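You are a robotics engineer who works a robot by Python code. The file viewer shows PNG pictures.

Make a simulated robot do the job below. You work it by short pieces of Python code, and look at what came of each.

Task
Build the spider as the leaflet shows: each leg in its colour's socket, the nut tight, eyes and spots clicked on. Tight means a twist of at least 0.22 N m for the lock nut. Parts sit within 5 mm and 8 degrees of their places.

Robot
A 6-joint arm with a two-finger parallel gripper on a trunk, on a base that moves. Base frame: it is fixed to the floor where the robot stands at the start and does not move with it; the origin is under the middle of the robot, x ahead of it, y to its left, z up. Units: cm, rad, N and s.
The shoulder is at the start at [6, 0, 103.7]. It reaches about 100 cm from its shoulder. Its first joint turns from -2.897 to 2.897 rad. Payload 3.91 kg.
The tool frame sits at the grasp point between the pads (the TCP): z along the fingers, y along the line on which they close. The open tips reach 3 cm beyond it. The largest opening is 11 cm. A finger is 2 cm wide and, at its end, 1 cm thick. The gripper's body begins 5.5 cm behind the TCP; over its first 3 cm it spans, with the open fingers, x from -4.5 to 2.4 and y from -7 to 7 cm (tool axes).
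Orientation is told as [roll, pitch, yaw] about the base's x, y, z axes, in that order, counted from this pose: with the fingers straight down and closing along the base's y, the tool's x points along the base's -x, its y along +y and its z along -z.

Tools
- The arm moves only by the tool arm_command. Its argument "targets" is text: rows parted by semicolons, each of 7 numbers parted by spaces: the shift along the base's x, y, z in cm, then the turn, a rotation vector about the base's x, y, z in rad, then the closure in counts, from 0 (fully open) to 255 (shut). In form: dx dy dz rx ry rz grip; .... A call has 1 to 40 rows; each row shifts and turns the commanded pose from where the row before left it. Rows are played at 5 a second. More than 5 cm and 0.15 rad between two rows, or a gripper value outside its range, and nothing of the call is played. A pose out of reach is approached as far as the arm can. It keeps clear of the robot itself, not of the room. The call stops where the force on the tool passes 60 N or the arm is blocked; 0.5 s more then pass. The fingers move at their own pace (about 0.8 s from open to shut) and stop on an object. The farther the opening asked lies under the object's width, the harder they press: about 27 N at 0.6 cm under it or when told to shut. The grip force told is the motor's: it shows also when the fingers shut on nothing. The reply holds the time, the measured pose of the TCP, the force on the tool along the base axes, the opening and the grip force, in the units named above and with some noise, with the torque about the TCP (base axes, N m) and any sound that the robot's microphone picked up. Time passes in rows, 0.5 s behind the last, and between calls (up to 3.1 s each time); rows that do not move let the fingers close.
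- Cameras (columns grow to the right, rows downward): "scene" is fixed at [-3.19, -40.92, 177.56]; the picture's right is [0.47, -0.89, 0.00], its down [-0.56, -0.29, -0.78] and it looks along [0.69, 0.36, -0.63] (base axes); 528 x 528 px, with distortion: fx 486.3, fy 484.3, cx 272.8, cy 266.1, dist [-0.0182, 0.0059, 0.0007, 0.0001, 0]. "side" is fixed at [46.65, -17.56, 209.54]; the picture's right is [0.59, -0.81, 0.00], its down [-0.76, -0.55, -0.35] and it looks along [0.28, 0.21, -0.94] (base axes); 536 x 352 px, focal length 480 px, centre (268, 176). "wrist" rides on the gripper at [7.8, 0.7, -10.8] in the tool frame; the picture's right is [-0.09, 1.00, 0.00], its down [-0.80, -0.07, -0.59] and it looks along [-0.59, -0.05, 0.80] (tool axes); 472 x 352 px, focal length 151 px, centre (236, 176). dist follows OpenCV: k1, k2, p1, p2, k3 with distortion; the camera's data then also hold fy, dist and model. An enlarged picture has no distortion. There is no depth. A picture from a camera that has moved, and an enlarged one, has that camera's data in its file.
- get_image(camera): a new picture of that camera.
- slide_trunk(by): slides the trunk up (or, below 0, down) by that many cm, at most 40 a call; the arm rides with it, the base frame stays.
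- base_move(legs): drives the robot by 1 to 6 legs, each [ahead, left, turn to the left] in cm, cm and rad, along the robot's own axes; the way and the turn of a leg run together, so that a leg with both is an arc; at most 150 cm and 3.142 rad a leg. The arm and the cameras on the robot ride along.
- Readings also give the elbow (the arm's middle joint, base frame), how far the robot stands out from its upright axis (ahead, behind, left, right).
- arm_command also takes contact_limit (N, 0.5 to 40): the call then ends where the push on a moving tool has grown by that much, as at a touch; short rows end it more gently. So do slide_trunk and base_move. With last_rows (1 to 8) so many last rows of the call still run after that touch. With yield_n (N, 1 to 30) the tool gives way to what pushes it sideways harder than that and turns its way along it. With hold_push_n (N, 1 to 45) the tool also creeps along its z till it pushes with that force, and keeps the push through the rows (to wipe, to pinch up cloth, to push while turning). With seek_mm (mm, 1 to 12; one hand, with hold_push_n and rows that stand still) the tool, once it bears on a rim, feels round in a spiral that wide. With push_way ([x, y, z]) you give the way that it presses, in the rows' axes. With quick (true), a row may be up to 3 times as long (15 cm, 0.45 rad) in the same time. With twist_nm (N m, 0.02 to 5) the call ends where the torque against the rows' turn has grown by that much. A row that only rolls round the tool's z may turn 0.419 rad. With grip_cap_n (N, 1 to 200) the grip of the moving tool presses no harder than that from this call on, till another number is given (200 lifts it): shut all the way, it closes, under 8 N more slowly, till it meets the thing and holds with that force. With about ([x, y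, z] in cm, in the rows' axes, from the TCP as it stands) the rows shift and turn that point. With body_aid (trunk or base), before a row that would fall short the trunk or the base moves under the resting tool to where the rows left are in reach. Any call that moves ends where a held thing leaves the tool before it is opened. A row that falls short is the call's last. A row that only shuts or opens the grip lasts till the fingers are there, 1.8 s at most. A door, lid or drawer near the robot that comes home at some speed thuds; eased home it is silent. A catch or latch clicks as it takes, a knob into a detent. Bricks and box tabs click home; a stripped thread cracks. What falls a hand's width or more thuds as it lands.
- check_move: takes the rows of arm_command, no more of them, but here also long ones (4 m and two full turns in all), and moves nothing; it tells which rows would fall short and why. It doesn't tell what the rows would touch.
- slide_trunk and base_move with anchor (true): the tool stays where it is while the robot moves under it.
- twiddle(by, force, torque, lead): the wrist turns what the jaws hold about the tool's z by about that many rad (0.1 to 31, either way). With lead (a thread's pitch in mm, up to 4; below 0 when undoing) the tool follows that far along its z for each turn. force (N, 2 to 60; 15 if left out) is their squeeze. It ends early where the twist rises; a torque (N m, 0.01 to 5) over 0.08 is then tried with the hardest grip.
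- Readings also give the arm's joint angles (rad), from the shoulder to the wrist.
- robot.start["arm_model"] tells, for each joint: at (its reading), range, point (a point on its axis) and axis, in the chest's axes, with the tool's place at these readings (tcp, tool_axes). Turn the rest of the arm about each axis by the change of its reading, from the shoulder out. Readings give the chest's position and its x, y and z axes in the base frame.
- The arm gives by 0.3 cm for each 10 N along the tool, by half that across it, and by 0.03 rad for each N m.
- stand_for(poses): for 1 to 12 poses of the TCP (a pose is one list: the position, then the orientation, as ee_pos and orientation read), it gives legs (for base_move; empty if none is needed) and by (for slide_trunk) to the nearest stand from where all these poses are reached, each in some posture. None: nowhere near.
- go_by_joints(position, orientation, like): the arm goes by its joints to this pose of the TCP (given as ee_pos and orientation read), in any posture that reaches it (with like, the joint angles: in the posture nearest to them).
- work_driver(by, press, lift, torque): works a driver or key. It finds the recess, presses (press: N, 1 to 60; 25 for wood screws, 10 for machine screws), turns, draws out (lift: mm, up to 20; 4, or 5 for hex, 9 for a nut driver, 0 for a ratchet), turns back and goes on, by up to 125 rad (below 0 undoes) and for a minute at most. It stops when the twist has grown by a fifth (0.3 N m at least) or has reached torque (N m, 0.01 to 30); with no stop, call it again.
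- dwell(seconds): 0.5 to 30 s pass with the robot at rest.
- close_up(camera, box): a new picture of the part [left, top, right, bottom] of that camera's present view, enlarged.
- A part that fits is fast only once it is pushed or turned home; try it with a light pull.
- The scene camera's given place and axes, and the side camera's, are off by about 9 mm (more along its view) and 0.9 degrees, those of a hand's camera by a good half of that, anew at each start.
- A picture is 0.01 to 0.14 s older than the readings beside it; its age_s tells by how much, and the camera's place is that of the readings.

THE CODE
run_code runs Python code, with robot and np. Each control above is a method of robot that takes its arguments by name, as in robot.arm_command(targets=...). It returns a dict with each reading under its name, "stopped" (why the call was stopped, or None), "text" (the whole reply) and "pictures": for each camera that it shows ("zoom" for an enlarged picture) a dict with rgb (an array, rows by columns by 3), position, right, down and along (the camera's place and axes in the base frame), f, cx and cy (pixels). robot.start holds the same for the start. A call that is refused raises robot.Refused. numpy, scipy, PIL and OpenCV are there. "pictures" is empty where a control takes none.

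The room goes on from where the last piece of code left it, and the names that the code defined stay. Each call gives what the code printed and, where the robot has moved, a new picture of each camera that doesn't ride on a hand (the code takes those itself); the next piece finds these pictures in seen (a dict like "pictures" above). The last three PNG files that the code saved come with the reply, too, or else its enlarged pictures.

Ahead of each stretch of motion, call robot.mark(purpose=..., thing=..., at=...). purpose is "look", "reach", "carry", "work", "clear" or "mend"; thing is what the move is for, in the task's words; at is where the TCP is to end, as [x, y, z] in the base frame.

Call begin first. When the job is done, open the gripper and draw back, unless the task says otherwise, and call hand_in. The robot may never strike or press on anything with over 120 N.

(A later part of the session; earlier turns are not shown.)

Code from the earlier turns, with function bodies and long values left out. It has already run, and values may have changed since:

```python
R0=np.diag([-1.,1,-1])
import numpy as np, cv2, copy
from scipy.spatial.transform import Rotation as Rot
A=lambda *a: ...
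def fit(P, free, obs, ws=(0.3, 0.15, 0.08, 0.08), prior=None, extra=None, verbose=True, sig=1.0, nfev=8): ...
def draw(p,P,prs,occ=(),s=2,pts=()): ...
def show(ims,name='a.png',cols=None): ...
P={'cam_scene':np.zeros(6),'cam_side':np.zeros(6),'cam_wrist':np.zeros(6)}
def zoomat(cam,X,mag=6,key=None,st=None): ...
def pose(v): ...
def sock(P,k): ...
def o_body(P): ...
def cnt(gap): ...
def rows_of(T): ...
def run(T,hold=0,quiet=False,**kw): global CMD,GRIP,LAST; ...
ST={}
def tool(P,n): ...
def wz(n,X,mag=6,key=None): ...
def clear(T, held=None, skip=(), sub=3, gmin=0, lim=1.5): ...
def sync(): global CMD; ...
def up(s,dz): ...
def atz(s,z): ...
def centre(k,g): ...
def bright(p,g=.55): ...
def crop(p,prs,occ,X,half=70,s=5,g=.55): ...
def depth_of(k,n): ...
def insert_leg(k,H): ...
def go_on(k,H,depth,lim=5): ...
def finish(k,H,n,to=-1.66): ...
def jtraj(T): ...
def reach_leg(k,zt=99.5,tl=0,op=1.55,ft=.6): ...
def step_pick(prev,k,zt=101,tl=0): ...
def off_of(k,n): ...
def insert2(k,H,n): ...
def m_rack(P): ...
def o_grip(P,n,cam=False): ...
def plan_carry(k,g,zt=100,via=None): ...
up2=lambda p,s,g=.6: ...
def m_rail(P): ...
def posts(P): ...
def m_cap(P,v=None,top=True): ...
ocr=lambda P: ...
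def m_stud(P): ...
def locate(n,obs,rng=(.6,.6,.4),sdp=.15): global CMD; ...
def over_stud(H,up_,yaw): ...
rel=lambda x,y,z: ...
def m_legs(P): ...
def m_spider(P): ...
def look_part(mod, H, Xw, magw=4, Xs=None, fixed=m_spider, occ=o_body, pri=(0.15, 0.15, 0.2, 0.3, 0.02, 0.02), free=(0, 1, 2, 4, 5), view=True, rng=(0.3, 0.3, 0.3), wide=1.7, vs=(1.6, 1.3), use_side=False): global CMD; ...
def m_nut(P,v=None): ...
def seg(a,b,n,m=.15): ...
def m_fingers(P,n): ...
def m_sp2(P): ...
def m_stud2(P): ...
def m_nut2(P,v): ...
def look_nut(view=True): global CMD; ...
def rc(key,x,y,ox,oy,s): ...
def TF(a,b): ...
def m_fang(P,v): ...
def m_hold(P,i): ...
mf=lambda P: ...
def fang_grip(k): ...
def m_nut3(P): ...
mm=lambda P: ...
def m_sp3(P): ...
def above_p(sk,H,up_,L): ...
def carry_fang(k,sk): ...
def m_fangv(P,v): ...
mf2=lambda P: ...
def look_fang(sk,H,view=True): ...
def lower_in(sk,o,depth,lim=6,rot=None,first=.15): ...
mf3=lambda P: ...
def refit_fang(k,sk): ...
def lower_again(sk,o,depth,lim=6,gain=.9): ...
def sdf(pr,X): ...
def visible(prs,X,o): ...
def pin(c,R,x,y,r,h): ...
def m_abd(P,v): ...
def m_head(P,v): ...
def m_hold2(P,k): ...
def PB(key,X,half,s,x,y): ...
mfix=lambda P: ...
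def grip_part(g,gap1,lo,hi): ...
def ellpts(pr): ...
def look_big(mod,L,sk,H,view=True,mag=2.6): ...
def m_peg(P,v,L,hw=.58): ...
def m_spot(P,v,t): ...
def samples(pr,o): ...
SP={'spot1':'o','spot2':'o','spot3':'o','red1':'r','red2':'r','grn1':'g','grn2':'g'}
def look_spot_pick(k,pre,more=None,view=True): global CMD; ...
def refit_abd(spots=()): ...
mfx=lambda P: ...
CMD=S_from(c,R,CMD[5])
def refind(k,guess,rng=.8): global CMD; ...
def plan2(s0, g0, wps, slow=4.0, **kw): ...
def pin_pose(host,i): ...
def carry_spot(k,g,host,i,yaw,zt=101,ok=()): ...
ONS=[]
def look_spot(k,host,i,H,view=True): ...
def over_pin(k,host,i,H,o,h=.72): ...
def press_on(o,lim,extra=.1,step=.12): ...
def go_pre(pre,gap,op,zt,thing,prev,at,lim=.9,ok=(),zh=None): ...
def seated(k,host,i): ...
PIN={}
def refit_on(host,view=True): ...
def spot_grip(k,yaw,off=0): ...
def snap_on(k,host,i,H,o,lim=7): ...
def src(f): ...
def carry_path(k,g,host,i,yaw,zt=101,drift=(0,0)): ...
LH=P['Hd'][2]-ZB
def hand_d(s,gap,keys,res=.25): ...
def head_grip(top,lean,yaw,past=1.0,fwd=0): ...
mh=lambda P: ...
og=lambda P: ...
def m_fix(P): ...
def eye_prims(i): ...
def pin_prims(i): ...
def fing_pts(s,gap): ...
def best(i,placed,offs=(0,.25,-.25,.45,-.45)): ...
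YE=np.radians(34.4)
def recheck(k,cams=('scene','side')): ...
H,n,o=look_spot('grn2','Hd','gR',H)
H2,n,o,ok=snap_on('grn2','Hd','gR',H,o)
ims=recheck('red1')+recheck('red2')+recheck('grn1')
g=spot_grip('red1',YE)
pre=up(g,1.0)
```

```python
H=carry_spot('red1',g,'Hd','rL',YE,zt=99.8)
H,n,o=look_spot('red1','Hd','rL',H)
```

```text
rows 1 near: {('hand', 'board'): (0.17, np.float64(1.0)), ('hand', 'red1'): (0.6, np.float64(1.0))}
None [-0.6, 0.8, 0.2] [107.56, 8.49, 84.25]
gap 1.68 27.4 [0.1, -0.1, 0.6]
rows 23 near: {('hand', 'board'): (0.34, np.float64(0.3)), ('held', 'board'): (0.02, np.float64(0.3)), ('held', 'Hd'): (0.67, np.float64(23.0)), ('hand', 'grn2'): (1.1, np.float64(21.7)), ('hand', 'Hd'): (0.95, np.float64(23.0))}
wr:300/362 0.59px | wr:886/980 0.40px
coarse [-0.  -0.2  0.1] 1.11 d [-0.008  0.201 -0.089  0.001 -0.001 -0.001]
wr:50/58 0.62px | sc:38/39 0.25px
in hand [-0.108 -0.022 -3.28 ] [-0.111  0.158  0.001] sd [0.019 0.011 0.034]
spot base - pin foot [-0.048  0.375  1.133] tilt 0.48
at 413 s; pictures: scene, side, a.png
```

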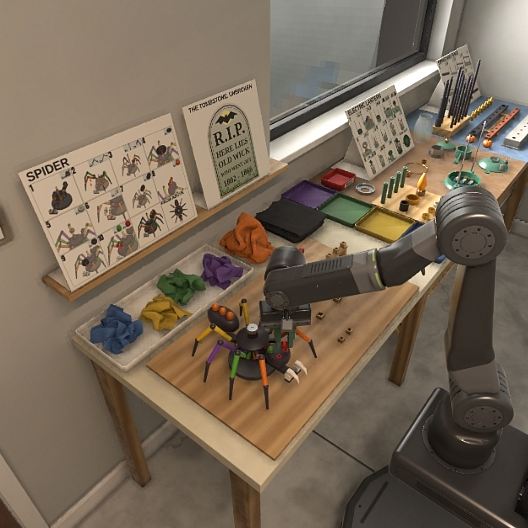

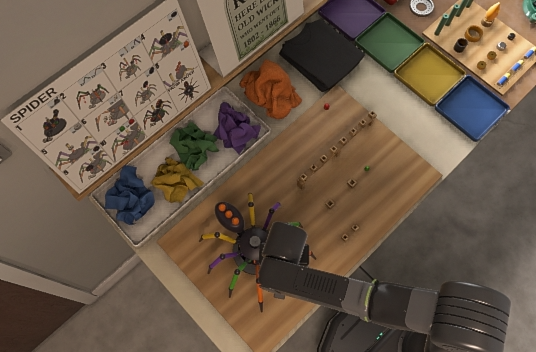

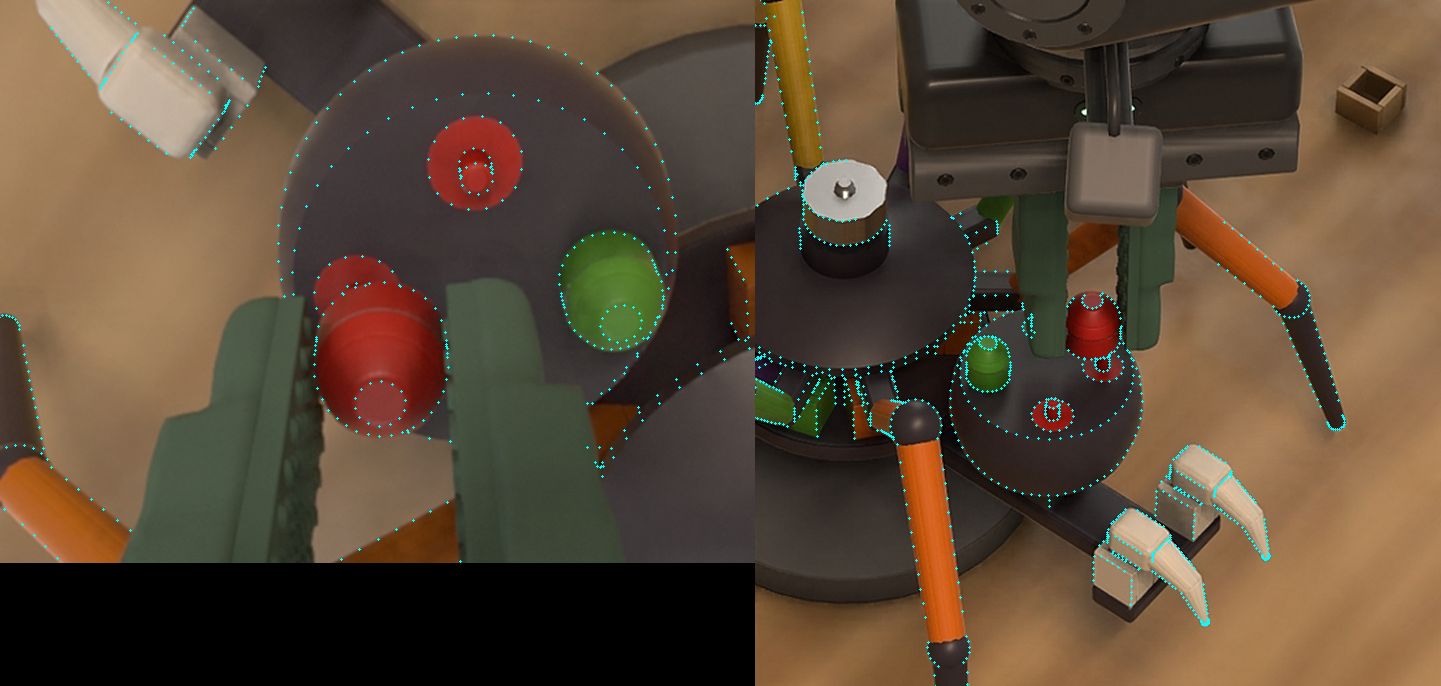

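```python
robot.mark(purpose='work',thing='red eye',at=list(CMD[:3]-o))
H2,n,o,ok=snap_on('red1','Hd','rL',H,o); print(ok)
```

```text
None [0.2, 0.5, 0.1]
wr:315/375 0.56px | wr:834/918 0.40px
coarse [ 0.05 -0.2   0.  ] 1.12 d [-0.025  0.205 -0.021  0.001  0.001  0.001]
wr:50/58 0.39px | sc:34/34 0.16px
in hand [-0.116 -0.013 -3.285] [0.108 0.469 0.002] sd [0.021 0.011 0.036]
spot base - pin foot [ 0.116 -0.123  0.741] tilt 0.5
{'stopped': "stopped in row 7: the force on the tool changed by as much as was asked; the commanded pose now lies on the row's line, as far along as the tool got", 'clock': 416.0, 'ee_pos': [65.69, -8.11, 94.33], 'orientation': [-0.008, 0.002, 0.6], 'wrist_force': [-0.4, -0.5, 1.6], 'wrist_torque': [0.04, -0.03, 0.0], 'finger_gap': 1.68, 'grasp_force': 27.4, 'joint angles': [-0.485, 0.407, 0.0, 1.6, 0.0, 1.141, 1.271]}
["joints allow a turn about the tool's z of: [1.745, -4.189]", "stopped in row 7: the force on the tool changed by as much as was asked; the commanded pose now lies on the row's line, as far along as the tool got"]
rows 9 meas-aim [-0.013 -0.154  0.633 -0.003  0.    -0.   ]
wr:208/357 1.09px | wr:841/926 0.52px
coarse [ 0.15 -0.35 -0.1 ] 1.09 d [-0.208  0.382  0.024 -0.003 -0.006 -0.   ]
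wr:46/58 0.42px | sc:31/34 0.68px
in hand [-0.146 -0.029 -3.242] [-0.158  0.777  0.006] sd [0.02  0.01  0.039]
spot base - pin foot [-0.075  0.025  0.595] tilt 1.07
False
at 416 s; pictures: scene, side, a.png
```

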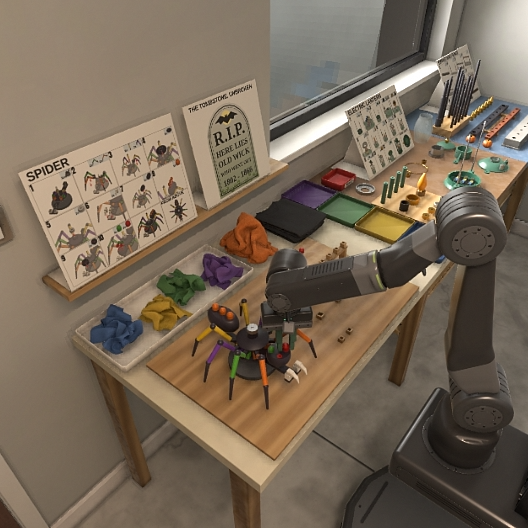

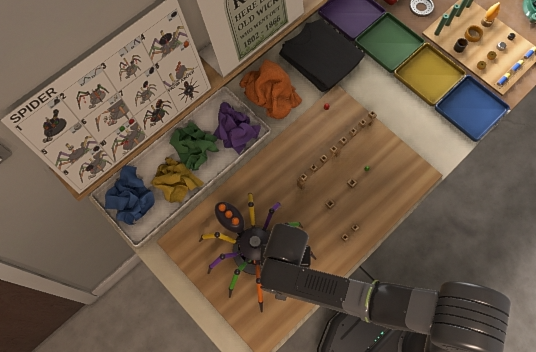

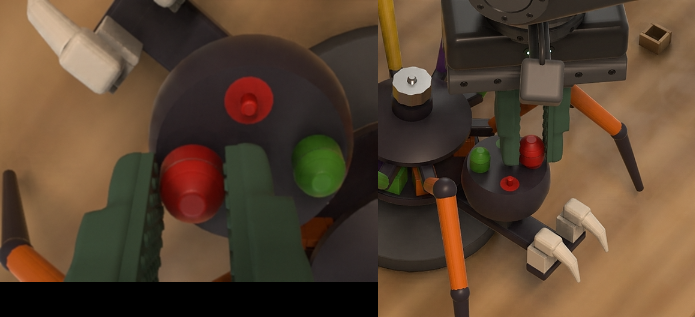

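```python
def look_eye(k,i,H,view=True,mag=5):
    # hand against legs and body, then head and held eye each on their own
    global CMD
    t=SP[k]; n=sync(); dk='d_%d'%n
    def setheld():
        c,R=tool(P,n); Rl=R@R0; P['held']=np.r_[c+Rl@H[0],Rot.from_matrix(Rl@H[1]).as_euler('ZYX')]; return c,R,Rl
    c,R,Rl=setheld(); x=P['held'][:3]; xm=(x+P['Hd'][:3])/2
    w1=wz(n,xm,mag); w2=wz(n,x+Rl@A(-2,0,0),1.6); s1=zoomat('scene',x,6)
    ml=lambda P:m_spot(P,P['held'],t); eyes=[j for j in ONS if PIN[j][0]=='Hd']
    def mh(P):
        o=m_head(P,P['Hd'])
        for j in eyes: o+=m_spot(P,np.r_[pin_pose(*PIN[j])[0],P['Hd'][3:]],SP[j])
        return o
    ob=lambda P:o_grip(P,n)+ml(P)+o_body(P)+mh(P)
    locate(n,[(w1,m_sp3,ob),(w2,m_sp3,ob)],(.5,.5,.3))
    c,R,Rl=setheld(); pr0=P['held'].copy(); old=P['Hd'].copy()
    fit(P,['Hd'],[(w1,mh,lambda P:o_grip(P,n)+ml(P)+m_sp3(P)),(s1,mh,lambda P:o_grip(P,n,True)+ml(P)+m_sp3(P))],ws=(.25,.12,.06),prior={'Hd':(old,[.2,.2,.1,.04,.04,.04])})
    cs,Rs=sock(P,'head'); xh,Rh=pose(P['Hd']); print('head peg end',Rs.T@(xh-Rh[:,2]*LH-cs),np.degrees(Rot.from_matrix(Rs.T@Rh).as_euler('xyz')))
    for j in eyes: P[j]=np.r_[pin_pose(*PIN[j])[0],P['Hd'][3:]]
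    ho=[(w1,ml,lambda P:o_grip(P,n)+m_sp3(P)+mh(P)),(s1,ml,lambda P:o_grip(P,n,True)+m_sp3(P)+mh(P))]
    sd=fit(P,[('held',(0,1,2,4,5))],ho,ws=(.15,.08,.05),prior={'held':(pr0,(.1,.1,.1,.3,.02,.02))})
    x,Rh=pose(P['held']); Hn=(Rl.T@(x-c),Rl.T@Rh); print('in hand',Hn[0],np.degrees(Rot.from_matrix(Hn[1]).as_euler('xyz')),'sd',sd[:3].round(3))
    cp,Rp=pin_pose('Hd',i); o=x-cp; ot=x-(cp+Rp[:,2]*.55); print('eye base - pin foot',o,' - pin top',ot,'tilt',np.degrees(np.arccos(min(1,Rh[:,2]@Rp[:,2]))).round(2))
    ST[n].update(w1=w1,w2=w2,s1=s1,held=P['held'].copy())
    if view: show([draw(bright(w1,.75),P,ml(P)+mh(P)+m_sp3(P),o_grip(P,n)+o_body(P),1.8),crop(s1,ml(P)+mh(P),o_grip(P,n,True),x-A(0,0,1.2),100,3.2,.8)],'a.png')
    return Hn,n,o
H3,n,o=look_eye('red1','rL',H2)
```

```text
wr:129/156 0.53px | wr:656/728 0.35px
coarse [ 0.1 -0.3 -0.1] 1.06 d [-0.104  0.283  0.04   0.002 -0.002  0.   ]
wr:142/188 0.69px | sc:193/208 0.34px
head peg end [-0.059 -0.092 -1.431] [-2.202  1.399  0.359]
wr:48/58 0.37px | sc:34/34 0.31px
in hand [-0.131 -0.022 -3.288] [-0.33   1.115  0.008] sd [0.018 0.01  0.035]
eye base - pin foot [-0.109  0.069  0.615]  - pin top [-0.128  0.086  0.066] tilt 3.24
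at 416 s; pictures: a.png
```

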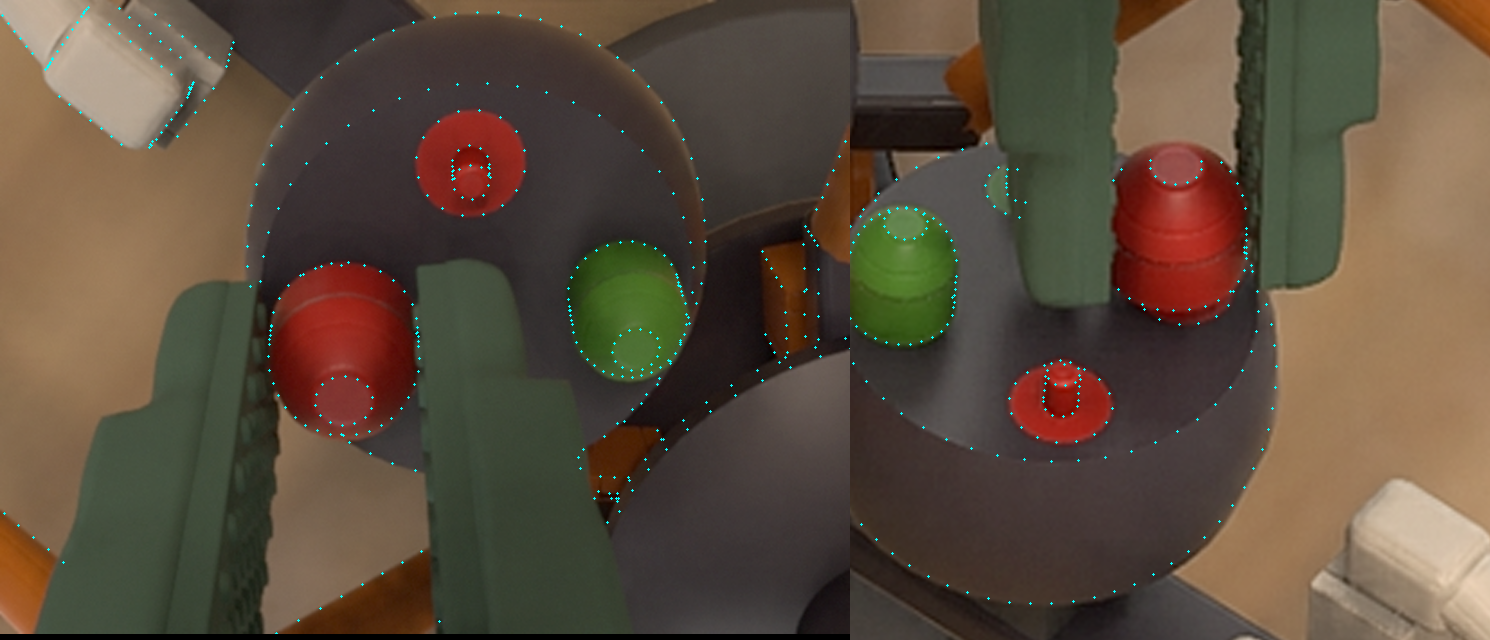

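```python
robot.mark(purpose='work',thing='red eye',at=list(CMD[:3]-o))
a=CMD+A(.128,-.086,0,0,0,0); D=.615+.2; m=7
S=[CMD.copy(),a,up(a,-.03)]+[up(a,-D*j/m) for j in range(1,m+1)]
r=run(np.array([np.r_[s,255] for s in S]),contact_limit=6)
H3,n,o=look_eye('red1','rL',H3)
```

```text
{'stopped': "stopped in row 6: the force on the tool changed by as much as was asked; the commanded pose now lies on the row's line, as far along as the tool got", 'clock': 417.7, 'ee_pos': [65.71, -8.28, 94.33], 'orientation': [-0.005, 0.0, 0.6], 'wrist_force': [-0.4, 0.6, 1.9], 'wrist_torque': [0.03, 0.01, 0.02], 'finger_gap': 1.68, 'grasp_force': 26.4, 'joint angles': [-0.483, 0.403, 0.0, 1.606, 0.0, 1.136, 1.269]}
["joints allow a turn about the tool's z of: [1.745, -4.189]", "stopped in row 6: the force on the tool changed by as much as was asked; the commanded pose now lies on the row's line, as far along as the tool got"]
rows 9 meas-aim [-0.103 -0.259  0.694  0.    -0.002 -0.   ]
wr:130/150 0.55px | wr:652/717 0.33px
coarse [ 0.05 -0.3   0.  ] 1.06 d [-0.038  0.293 -0.041  0.002  0.    -0.001]
wr:143/189 0.64px | sc:194/205 0.38px
head peg end [-0.056 -0.114 -1.401] [-3.475  3.183  0.125]
wr:45/58 0.41px | sc:32/33 0.36px
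in hand [-0.129 -0.02  -3.294] [-0.104  1.124  0.008] sd [0.019 0.01  0.035]
eye base - pin foot [-0.101  0.071  0.602]  - pin top [-0.128  0.107  0.054] tilt 5.16
at 418 s; pictures: scene, side, a.png
```

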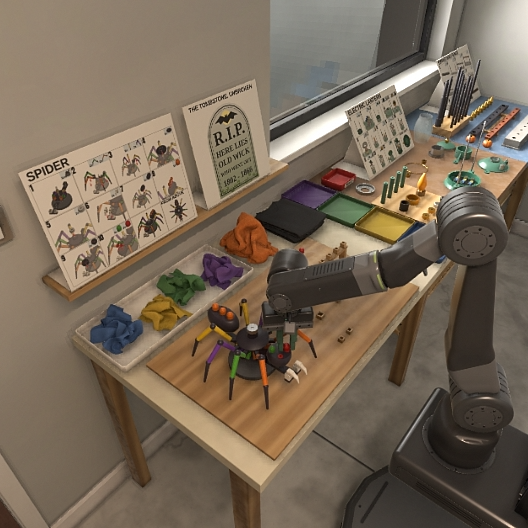

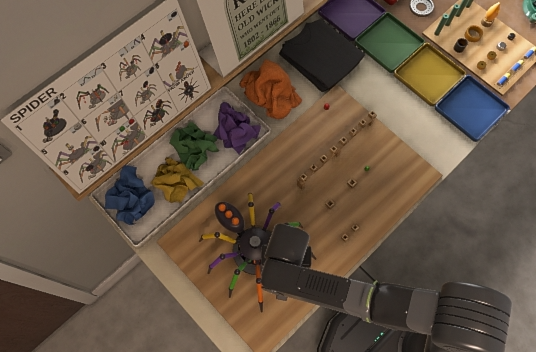

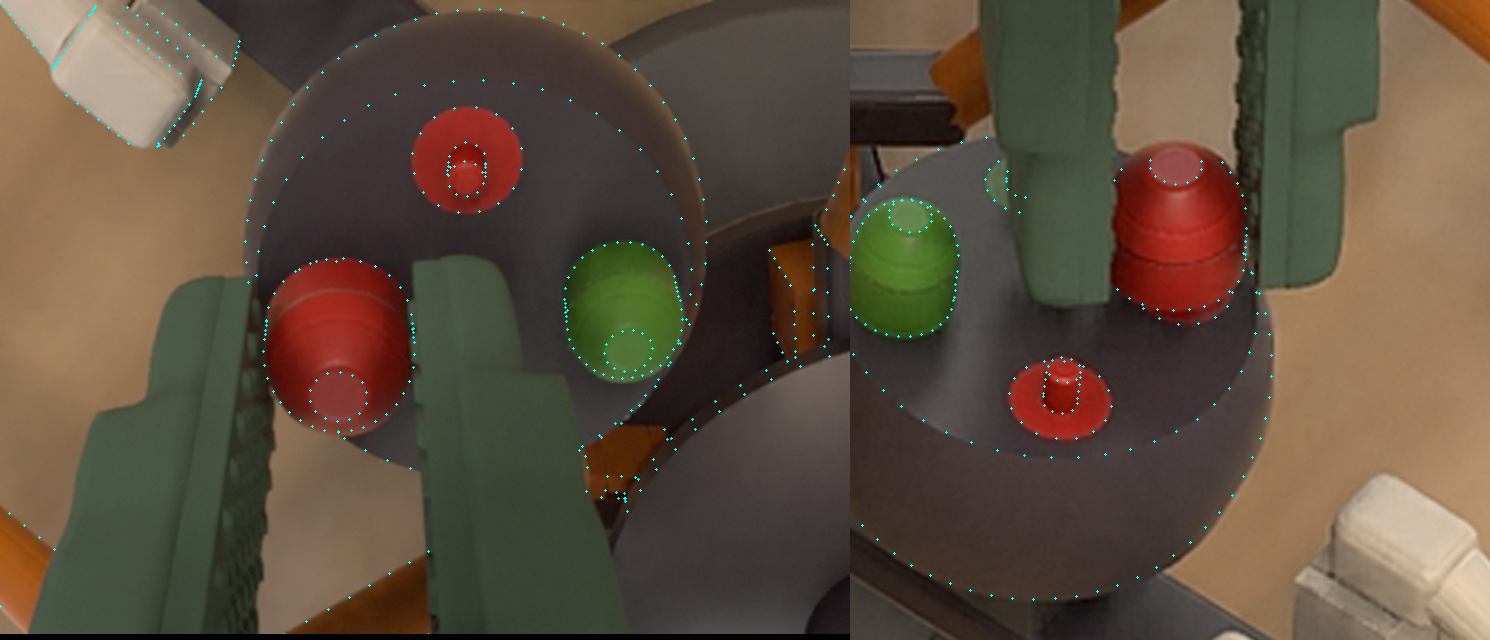

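```python
robot.mark(purpose='mend',thing='red eye',at=list(CMD[:3]+A(-.03,.17,.22)))
a=CMD+A(-.03,.17,.22,0,0,0)
r=run(np.array([np.r_[s,255] for s in(CMD.copy(),(CMD+a)/2,a)]),quiet=True); print(r['wrist_force'])
P['Hd']=np.r_[64.615,-6.647,90.613,P['Hd'][3],0,0]
H3,n,o=look_eye('red1','rL',H3)
```

```text
[-0.3, -0.2, 0.4]
wr:128/152 0.52px | wr:668/738 0.37px
coarse [ 0.15 -0.2  -0.1 ] 1.09 d [-0.13   0.204  0.048  0.     0.001 -0.001]
wr:141/186 0.66px | sc:208/223 0.38px
head peg end [-0.042 -0.103 -1.441] [-0.592  0.407  0.212]
wr:47/58 0.44px | sc:33/34 0.28px
in hand [-0.113 -0.008 -3.303] [0.327 0.807 0.006] sd [0.021 0.011 0.035]
eye base - pin foot [0.063 0.012 0.68 ]  - pin top [0.058 0.016 0.13 ] tilt 1.02
at 418 s; pictures: scene, side, a.png
```

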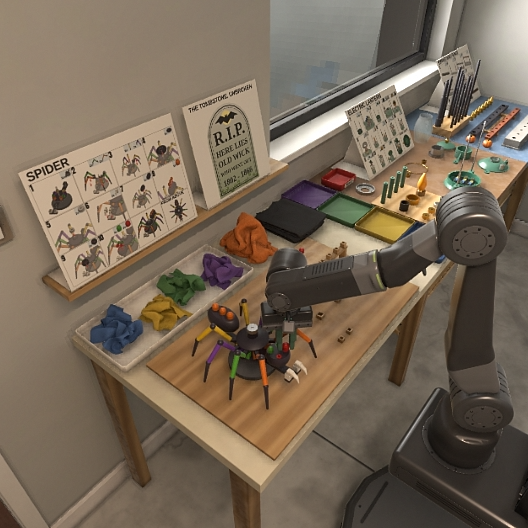

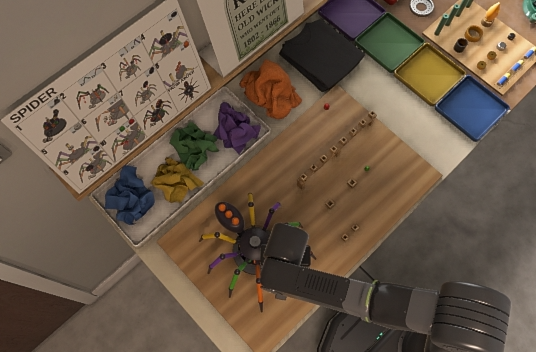

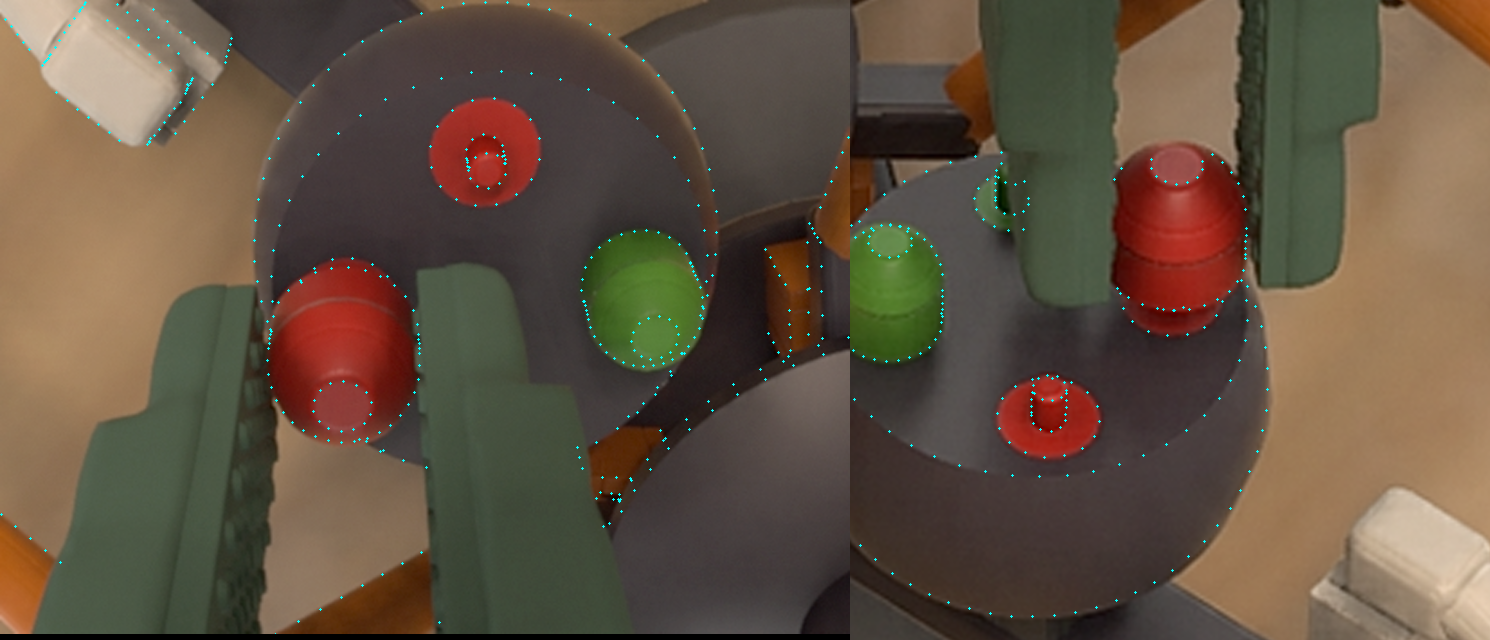

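```python
def press2(o,lim=7,extra=.2,step=.12,gain=.8):
    a=CMD+A(-o[0]*gain,-o[1]*gain,0,0,0,0); D=o[2]+extra; m=int(np.ceil(D/step)); S=[CMD.copy(),a,up(a,-.02)]+[up(a,-D*j/m) for j in range(1,m+1)]
    return run(np.array([np.r_[s,255] for s in S]),contact_limit=lim)
robot.mark(purpose='work',thing='red eye',at=list(CMD[:3]-o))
r=press2(o)
H3,n,o=look_eye('red1','rL',H3)
```

```text
{'stopped': None, 'clock': 420.7, 'ee_pos': [65.57, -8.12, 93.81], 'orientation': [-0.006, 0.003, 0.6], 'wrist_force': [-0.4, 0.7, 4.0], 'wrist_torque': [0.01, 0.1, 0.01], 'finger_gap': 1.68, 'grasp_force': 27.0, 'joint angles': [-0.483, 0.414, 0.0, 1.607, 0.0, 1.126, 1.269]}
["joints allow a turn about the tool's z of: [1.745, -4.189]", 'heard: snap']
rows 10 meas-aim [-0.092 -0.186  0.109 -0.001  0.002 -0.   ]
wr:125/145 0.56px | wr:649/704 0.35px
coarse [-0.  -0.2  0.1] 1.09 d [-0.008  0.195 -0.044  0.001 -0.001 -0.   ]
wr:144/186 0.67px | sc:189/202 0.38px
head peg end [-0.06  -0.079 -1.455] [-0.854  0.574  0.641]
wr:46/58 0.28px | sc:33/33 0.21px
in hand [-0.111 -0.027 -3.311] [-0.292  0.872  0.006] sd [0.018 0.01  0.035]
eye base - pin foot [-0.01  -0.027  0.035]  - pin top [-0.017 -0.02  -0.515] tilt 1.75
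at 421 s; pictures: scene, side, a.png
```

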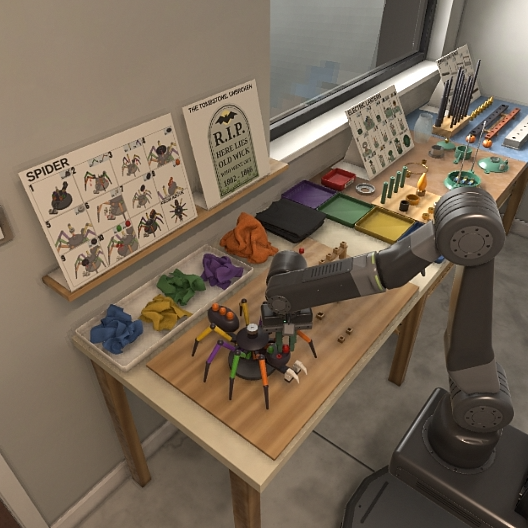

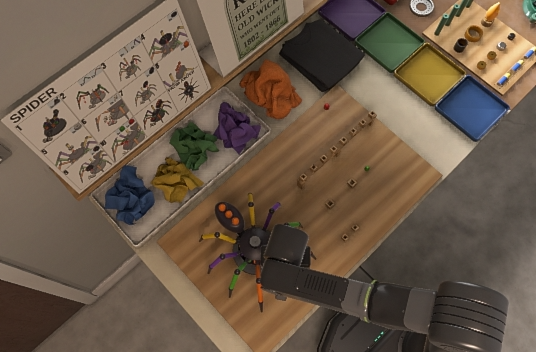

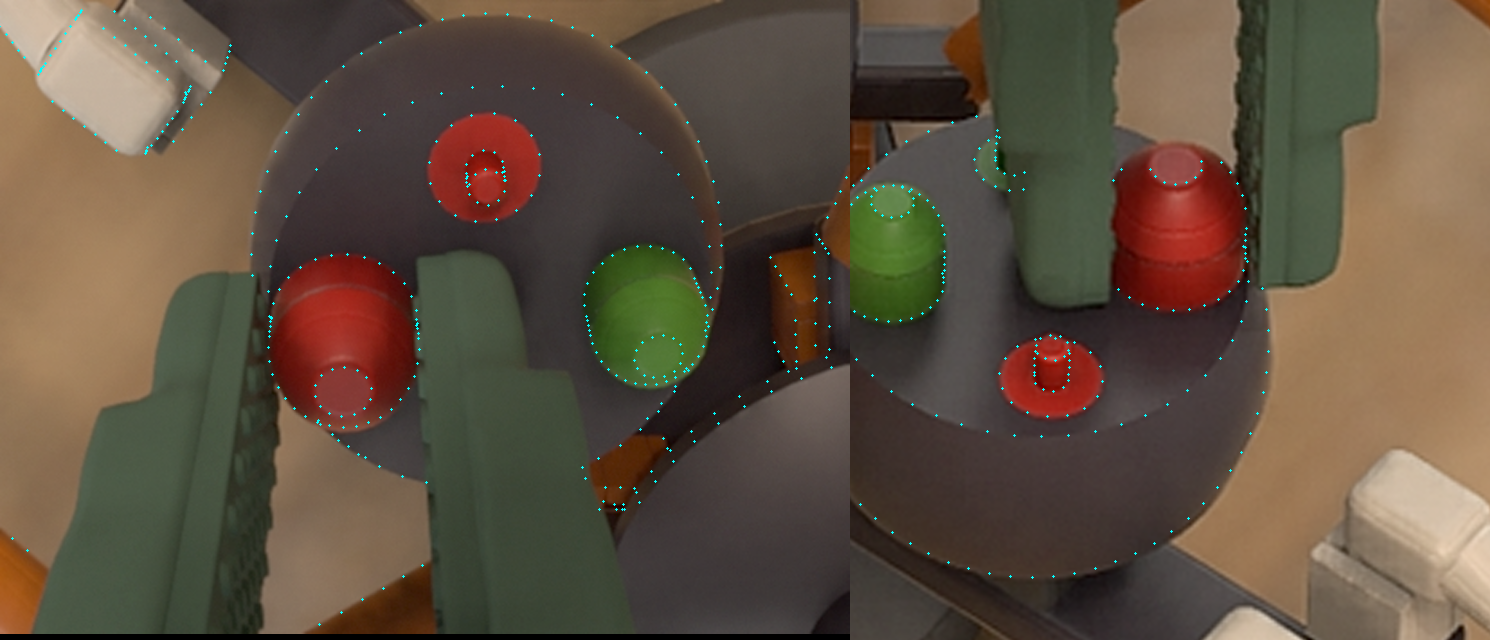

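```python
seated('red1','Hd','rL')
YR=np.radians(30); g=spot_grip('red2',YR,-.45); pre=up(g,1.0)
go_pre(pre,4.3,2.4,99.8,'red eye','red eye',g,ok=('Hd','grn2','red1'))
n=look_spot_pick('red2',pre)
refit_on('Hd')
```

```text
rows 24 near: {('hand', 'Hd'): (0.47, np.float64(0.3)), ('hand', 'grn2'): (0.73, np.float64(1.0)), ('hand', 'red1'): (0.34, np.float64(1.0)), ('hand', 'o1'): (1.5, np.float64(3.7)), ('hand', 'red2'): (1.26, np.float64(24.0)), ('hand', 'board'): (1.21, np.float64(24.0))}
open 2.44
None [113.79, 9.6, 85.04] [0.0, 0.0, -0.3]
wr:50/58 0.49px | wr:115/119 0.40px
coarse [ 0.05  0.3  -0.1 ] 1.11 d [-0.087 -0.276  0.06  -0.001 -0.004 -0.002]
wr:50/58 0.44px | wr:115/119 0.43px | sc:14/20 0.91px
off [ 0.169 -0.335 -0.22  -0.001  0.002  0.002]
sc:165/172 0.22px | si:185/202 0.28px
Hd peg end [-0.022 -0.043 -1.453] [-0.271  0.098  0.481] [64.592 -6.627 90.608]
  grn2 on pin [ 0.014 -0.003  0.052]
  red1 on pin [-0.015  0.011 -0.002]
at 427 s; pictures: scene, side, b.png, a.png
```

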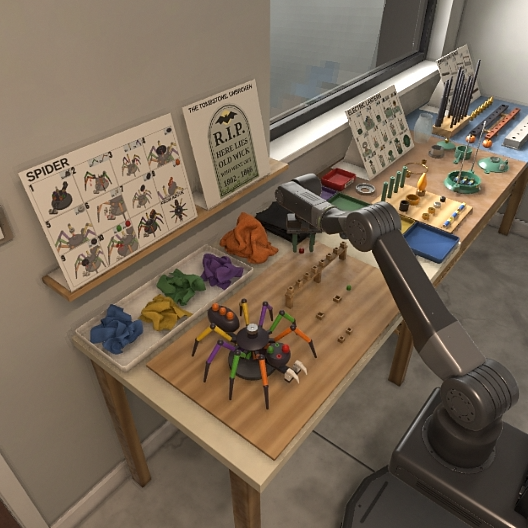

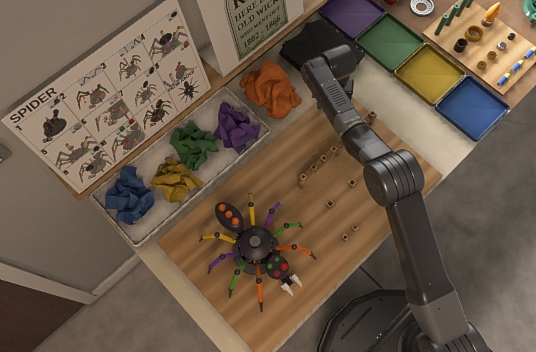

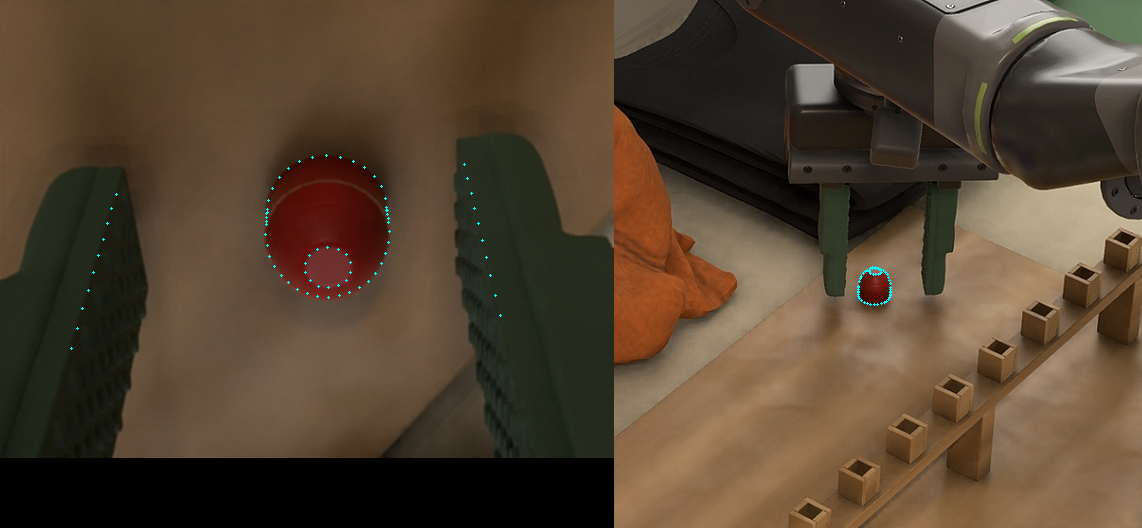

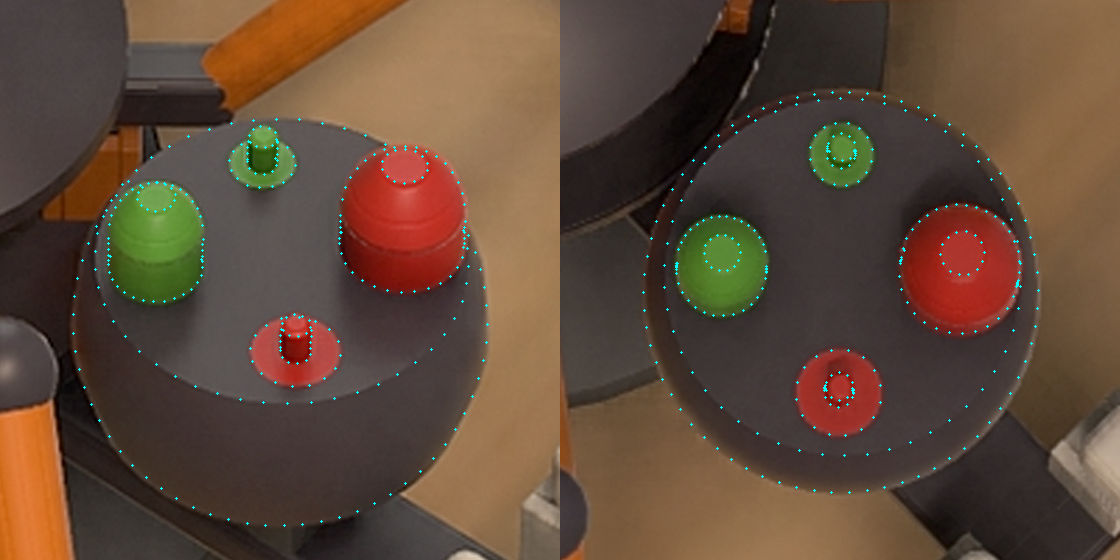

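```python
g=spot_grip('red2',YR,-.42)
H=carry_spot('red2',g,'Hd','rR',YR,zt=99.8)
H,n,o=look_eye('red2','rR',H)
```

```text
rows 1 near: {('hand', 'board'): (0.17, np.float64(1.0)), ('hand', 'red2'): (0.58, np.float64(1.0))}
None [0.6, 0.5, 0.0] [113.52, 9.85, 84.28]
gap 1.62 26.6 [0.2, 0.1, -0.8]
rows 26 near: {('hand', 'board'): (0.34, np.float64(0.3)), ('held', 'board'): (0.02, np.float64(0.3)), ('hand', 'grn2'): (0.58, np.float64(26.0)), ('hand', 'red1'): (0.68, np.float64(26.0)), ('held', 'red1'): (0.75, np.float64(24.3)), ('held', 'grn2'): (0.93, np.float64(23.3)), ('held', 'Hd'): (0.66, np.float64(25.7)), ('hand', 'Hd'): (0.94, np.float64(26.0)), ('hand', 'o2'): (1.49, np.float64(26.0))}
wr:181/219 0.56px | wr:802/850 0.38px
coarse [ 0.1  -0.25  0.  ] 1.07 d [-0.08   0.245 -0.009 -0.     0.001 -0.   ]
wr:110/129 0.42px | sc:116/125 0.31px
head peg end [-0.024 -0.076 -1.463] [-0.611  0.046  0.476]
wr:35/50 0.36px | sc:12/12 0.19px
in hand [ 0.447 -0.035 -3.206] [-0.707  0.382  0.   ] sd [0.025 0.013 0.044]
eye base - pin foot [0.081 0.409 1.219]  - pin top [0.075 0.41  0.669] tilt 1.22
at 435 s; pictures: scene, side, a.png
```

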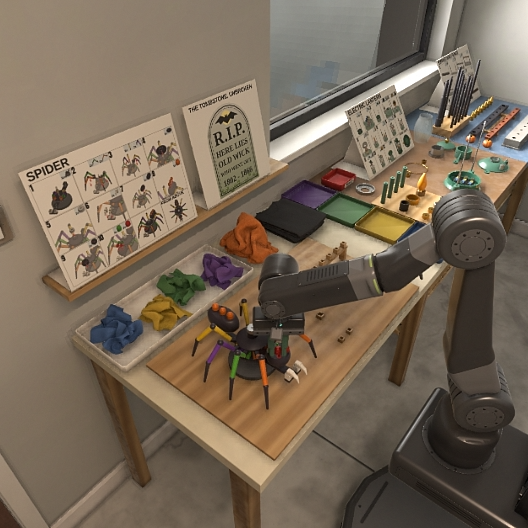

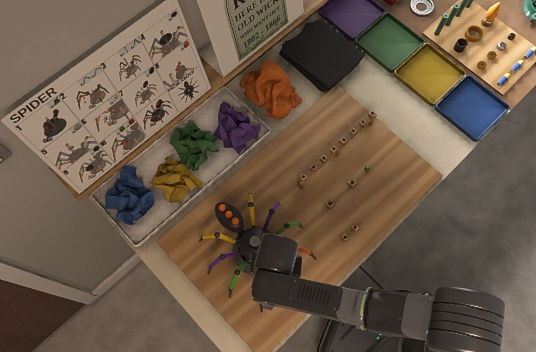

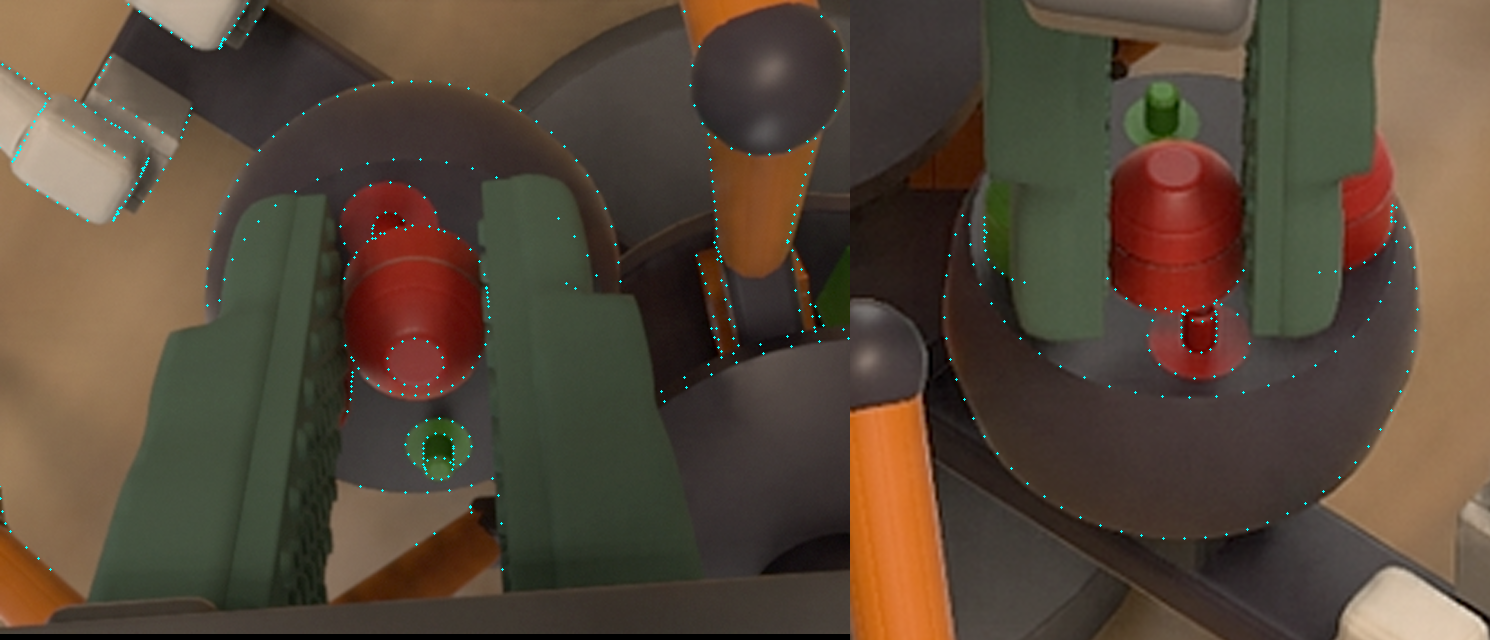

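```python
_og=o_grip
def o_grip_s(P,n):  # camera housing only as a small block
    c,R=tool(P,n); return _og(P,n)+[('box',c+R@A(7.9,.7,-11.8),R,A(1.3,1.3,1.3),.05,0)]
def look_eye(k,i,H,view=True,mag=5):
    global CMD
    t=SP[k]; n=sync(); dk='d_%d'%n
    def setheld():
        c,R=tool(P,n); Rl=R@R0; P['held']=np.r_[c+Rl@H[0],Rot.from_matrix(Rl@H[1]).as_euler('ZYX')]; return c,R,Rl
    c,R,Rl=setheld(); x=P['held'][:3]; xm=(x+P['Hd'][:3])/2
    w1=wz(n,xm,mag); w2=wz(n,x+Rl@A(-2,0,0),1.6); s1=zoomat('scene',x,6)
    ml=lambda P:m_spot(P,P['held'],t); eyes=[j for j in ONS if PIN[j][0]=='Hd']
    def mh(P):
        o=m_head(P,P['Hd'])
        for j in eyes: o+=m_spot(P,np.r_[pin_pose(*PIN[j])[0],P['Hd'][3:]],SP[j])
        return o
    ob=lambda P:o_grip(P,n)+ml(P)+o_body(P)+mh(P)
    locate(n,[(w1,m_sp3,ob),(w2,m_sp3,ob)],(.5,.5,.3))
    c,R,Rl=setheld(); pr0=P['held'].copy(); old=P['Hd'].copy()
    fit(P,['Hd'],[(w1,mh,lambda P:o_grip(P,n)+ml(P)+m_sp3(P)),(s1,mh,lambda P:o_grip_s(P,n)+ml(P)+m_sp3(P))],ws=(.2,.1,.06),prior={'Hd':(old,[.2,.2,.1,.04,.04,.04])})
    cs,Rs=sock(P,'head'); xh,Rh=pose(P['Hd']); print('head peg end',Rs.T@(xh-Rh[:,2]*LH-cs),np.degrees(Rot.from_matrix(Rs.T@Rh).as_euler('xyz')))
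    for j in eyes: P[j]=np.r_[pin_pose(*PIN[j])[0],P['Hd'][3:]]
    ho=[(w1,ml,lambda P:o_grip(P,n)+m_sp3(P)+mh(P)),(s1,ml,lambda P:o_grip_s(P,n)+m_sp3(P)+mh(P))]
    sd=fit(P,[('held',(0,1,2,4,5))],ho,ws=(.15,.08,.05),prior={'held':(pr0,(.1,.1,.1,.3,.012,.012))})
    x,Rh=pose(P['held']); Hn=(Rl.T@(x-c),Rl.T@Rh); print('in hand',Hn[0],np.degrees(Rot.from_matrix(Hn[1]).as_euler('xyz')),'sd',sd[:3].round(3))
    cp,Rp=pin_pose('Hd',i); o=x-cp; ot=x-(cp+Rp[:,2]*.55); print('eye base - pin foot',o,' - pin top',ot,'tilt',np.degrees(np.arccos(min(1,Rh[:,2]@Rp[:,2]))).round(2))
    ST[n].update(w1=w1,w2=w2,s1=s1,held=P['held'].copy())
    if view: show([draw(bright(w1,.75),P,ml(P)+mh(P)+m_sp3(P),o_grip(P,n)+o_body(P),1.8),crop(s1,ml(P)+mh(P),o_grip_s(P,n),x-A(0,0,1.2),100,3.2,.8)],'a.png')
    return Hn,n,o
H,n,o=look_eye('red2','rR',(H[0],np.eye(3)),view=False)
robot.mark(purpose='work',thing='red eye',at=list(CMD[:3]-o))
a=CMD+A(-o[0],-o[1]*.8,.76-o[2],0,0,0)
r=run(np.array([np.r_[s,255] for s in(CMD.copy(),up(a,.18),a)]),contact_limit=3,quiet=True); print(r['stopped'],r['wrist_force'])
H,n,o=look_eye('red2','rR',H)
```

```text
wr:181/219 0.52px | wr:798/850 0.34px
coarse [ 0.1  -0.25  0.  ] 1.08 d [-0.081  0.246 -0.006 -0.     0.001 -0.   ]
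wr:111/133 0.47px | sc:168/182 0.34px
head peg end [-0.037 -0.067 -1.476] [-0.571  0.208  0.452]
wr:33/49 0.77px | sc:35/39 0.59px
in hand [ 0.462 -0.054 -3.208] [-0.992 -0.004 -0.   ] sd [0.024 0.012 0.038]
eye base - pin foot [0.098 0.399 1.237]  - pin top [0.093 0.402 0.687] tilt 1.64
None [-0.9, 0.1, -0.3]
wr:168/205 0.56px | wr:740/796 0.41px
coarse [-0.  -0.4  0. ] 1.07 d [ 0.007  0.406 -0.005  0.001  0.    -0.001]
wr:97/112 0.45px | sc:124/140 0.40px
head peg end [-0.003 -0.107 -1.426] [-0.788  0.012  0.54 ]
wr:32/48 0.93px | sc:36/40 0.53px
in hand [ 0.456 -0.065 -3.201] [-1.695 -0.025 -0.   ] sd [0.026 0.013 0.04 ]
eye base - pin foot [-0.027  0.099  0.658]  - pin top [-0.035  0.101  0.109] tilt 2.41
at 435 s; pictures: scene, side, a.png
```

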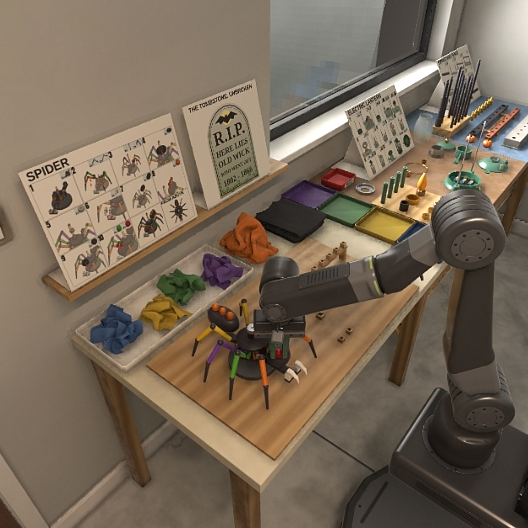

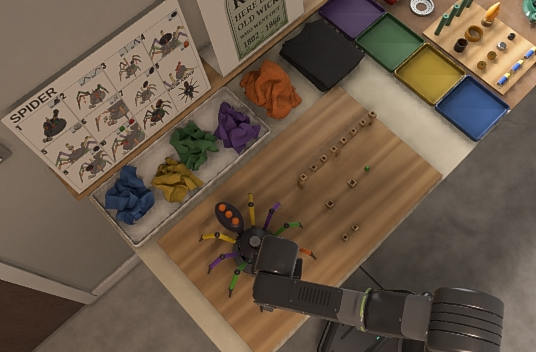

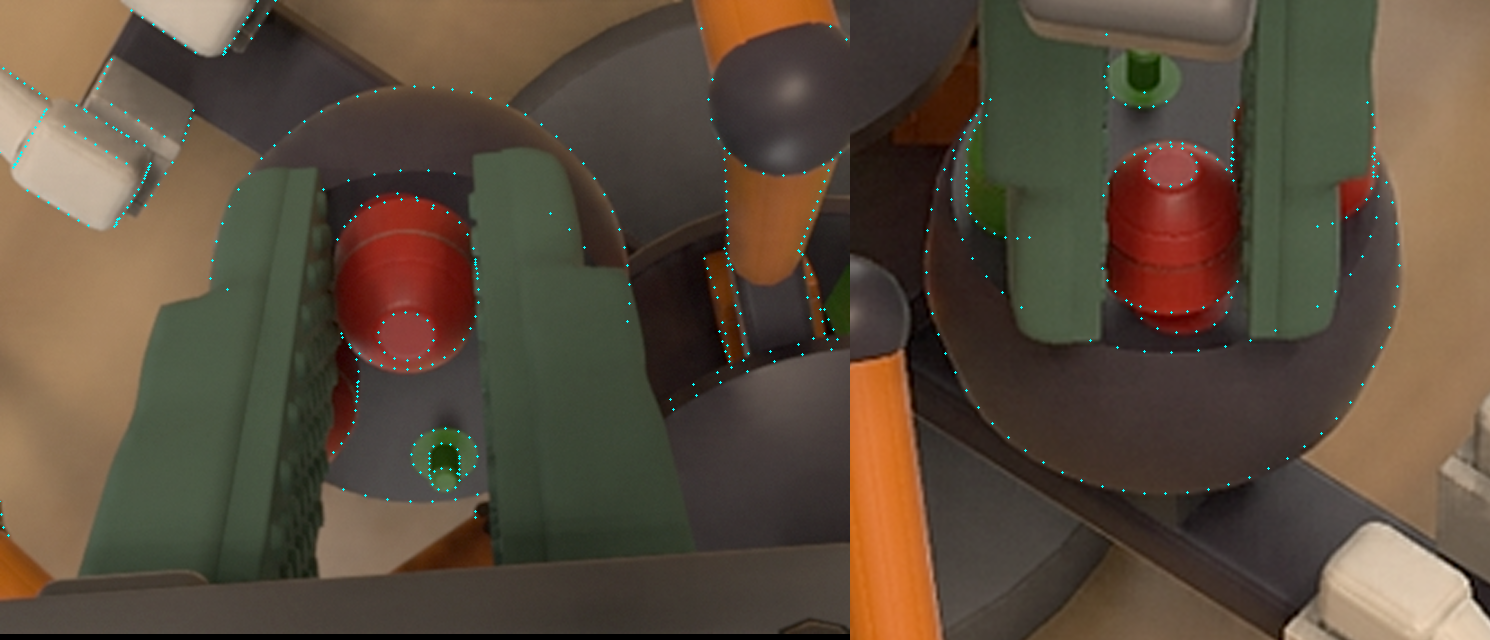

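```python
a=CMD+A(.03,-.10,.03,0,0,0); D=.03+o[2]+.2; m=8
S=[CMD.copy(),a,a]+[up(a,-D*j/m) for j in range(1,m+1)]
r=run(np.array([np.r_[s,255] for s in S]),contact_limit=7)
H,n,o=look_eye('red2','rR',(H[0],np.eye(3)))
```

```text
{'stopped': None, 'clock': 437.7, 'ee_pos': [62.63, -8.01, 93.85], 'orientation': [0.0, -0.005, 0.518], 'wrist_force': [0.3, -0.1, 4.2], 'wrist_torque': [0.02, -0.05, -0.01], 'finger_gap': 1.62, 'grasp_force': 27.3, 'joint angles': [-0.552, 0.424, 0.0, 1.595, -0.005, 1.122, 1.422]}
["joints allow a turn about the tool's z of: [1.571, -4.363]", 'heard: snap']
rows 10 meas-aim [-0.069 -0.256  0.199  0.002 -0.003  0.001]
wr:151/186 0.54px | wr:713/770 0.41px
coarse [-0.1  -0.25 -0.1 ] 1.06 d [ 0.087  0.289  0.081 -0.001  0.    -0.002]
wr:89/101 0.55px | sc:94/120 0.49px
head peg end [ 0.023 -0.134 -1.434] [-0.848 -0.065  0.157]
wr:31/49 0.81px | sc:37/40 0.56px
in hand [ 0.465 -0.049 -3.232] [-0.957  0.333  0.   ] sd [0.024 0.012 0.039]
eye base - pin foot [ 0.009 -0.018 -0.008]  - pin top [ 0.001 -0.017 -0.558] tilt 1.6
at 438 s; pictures: scene, side, a.png
```

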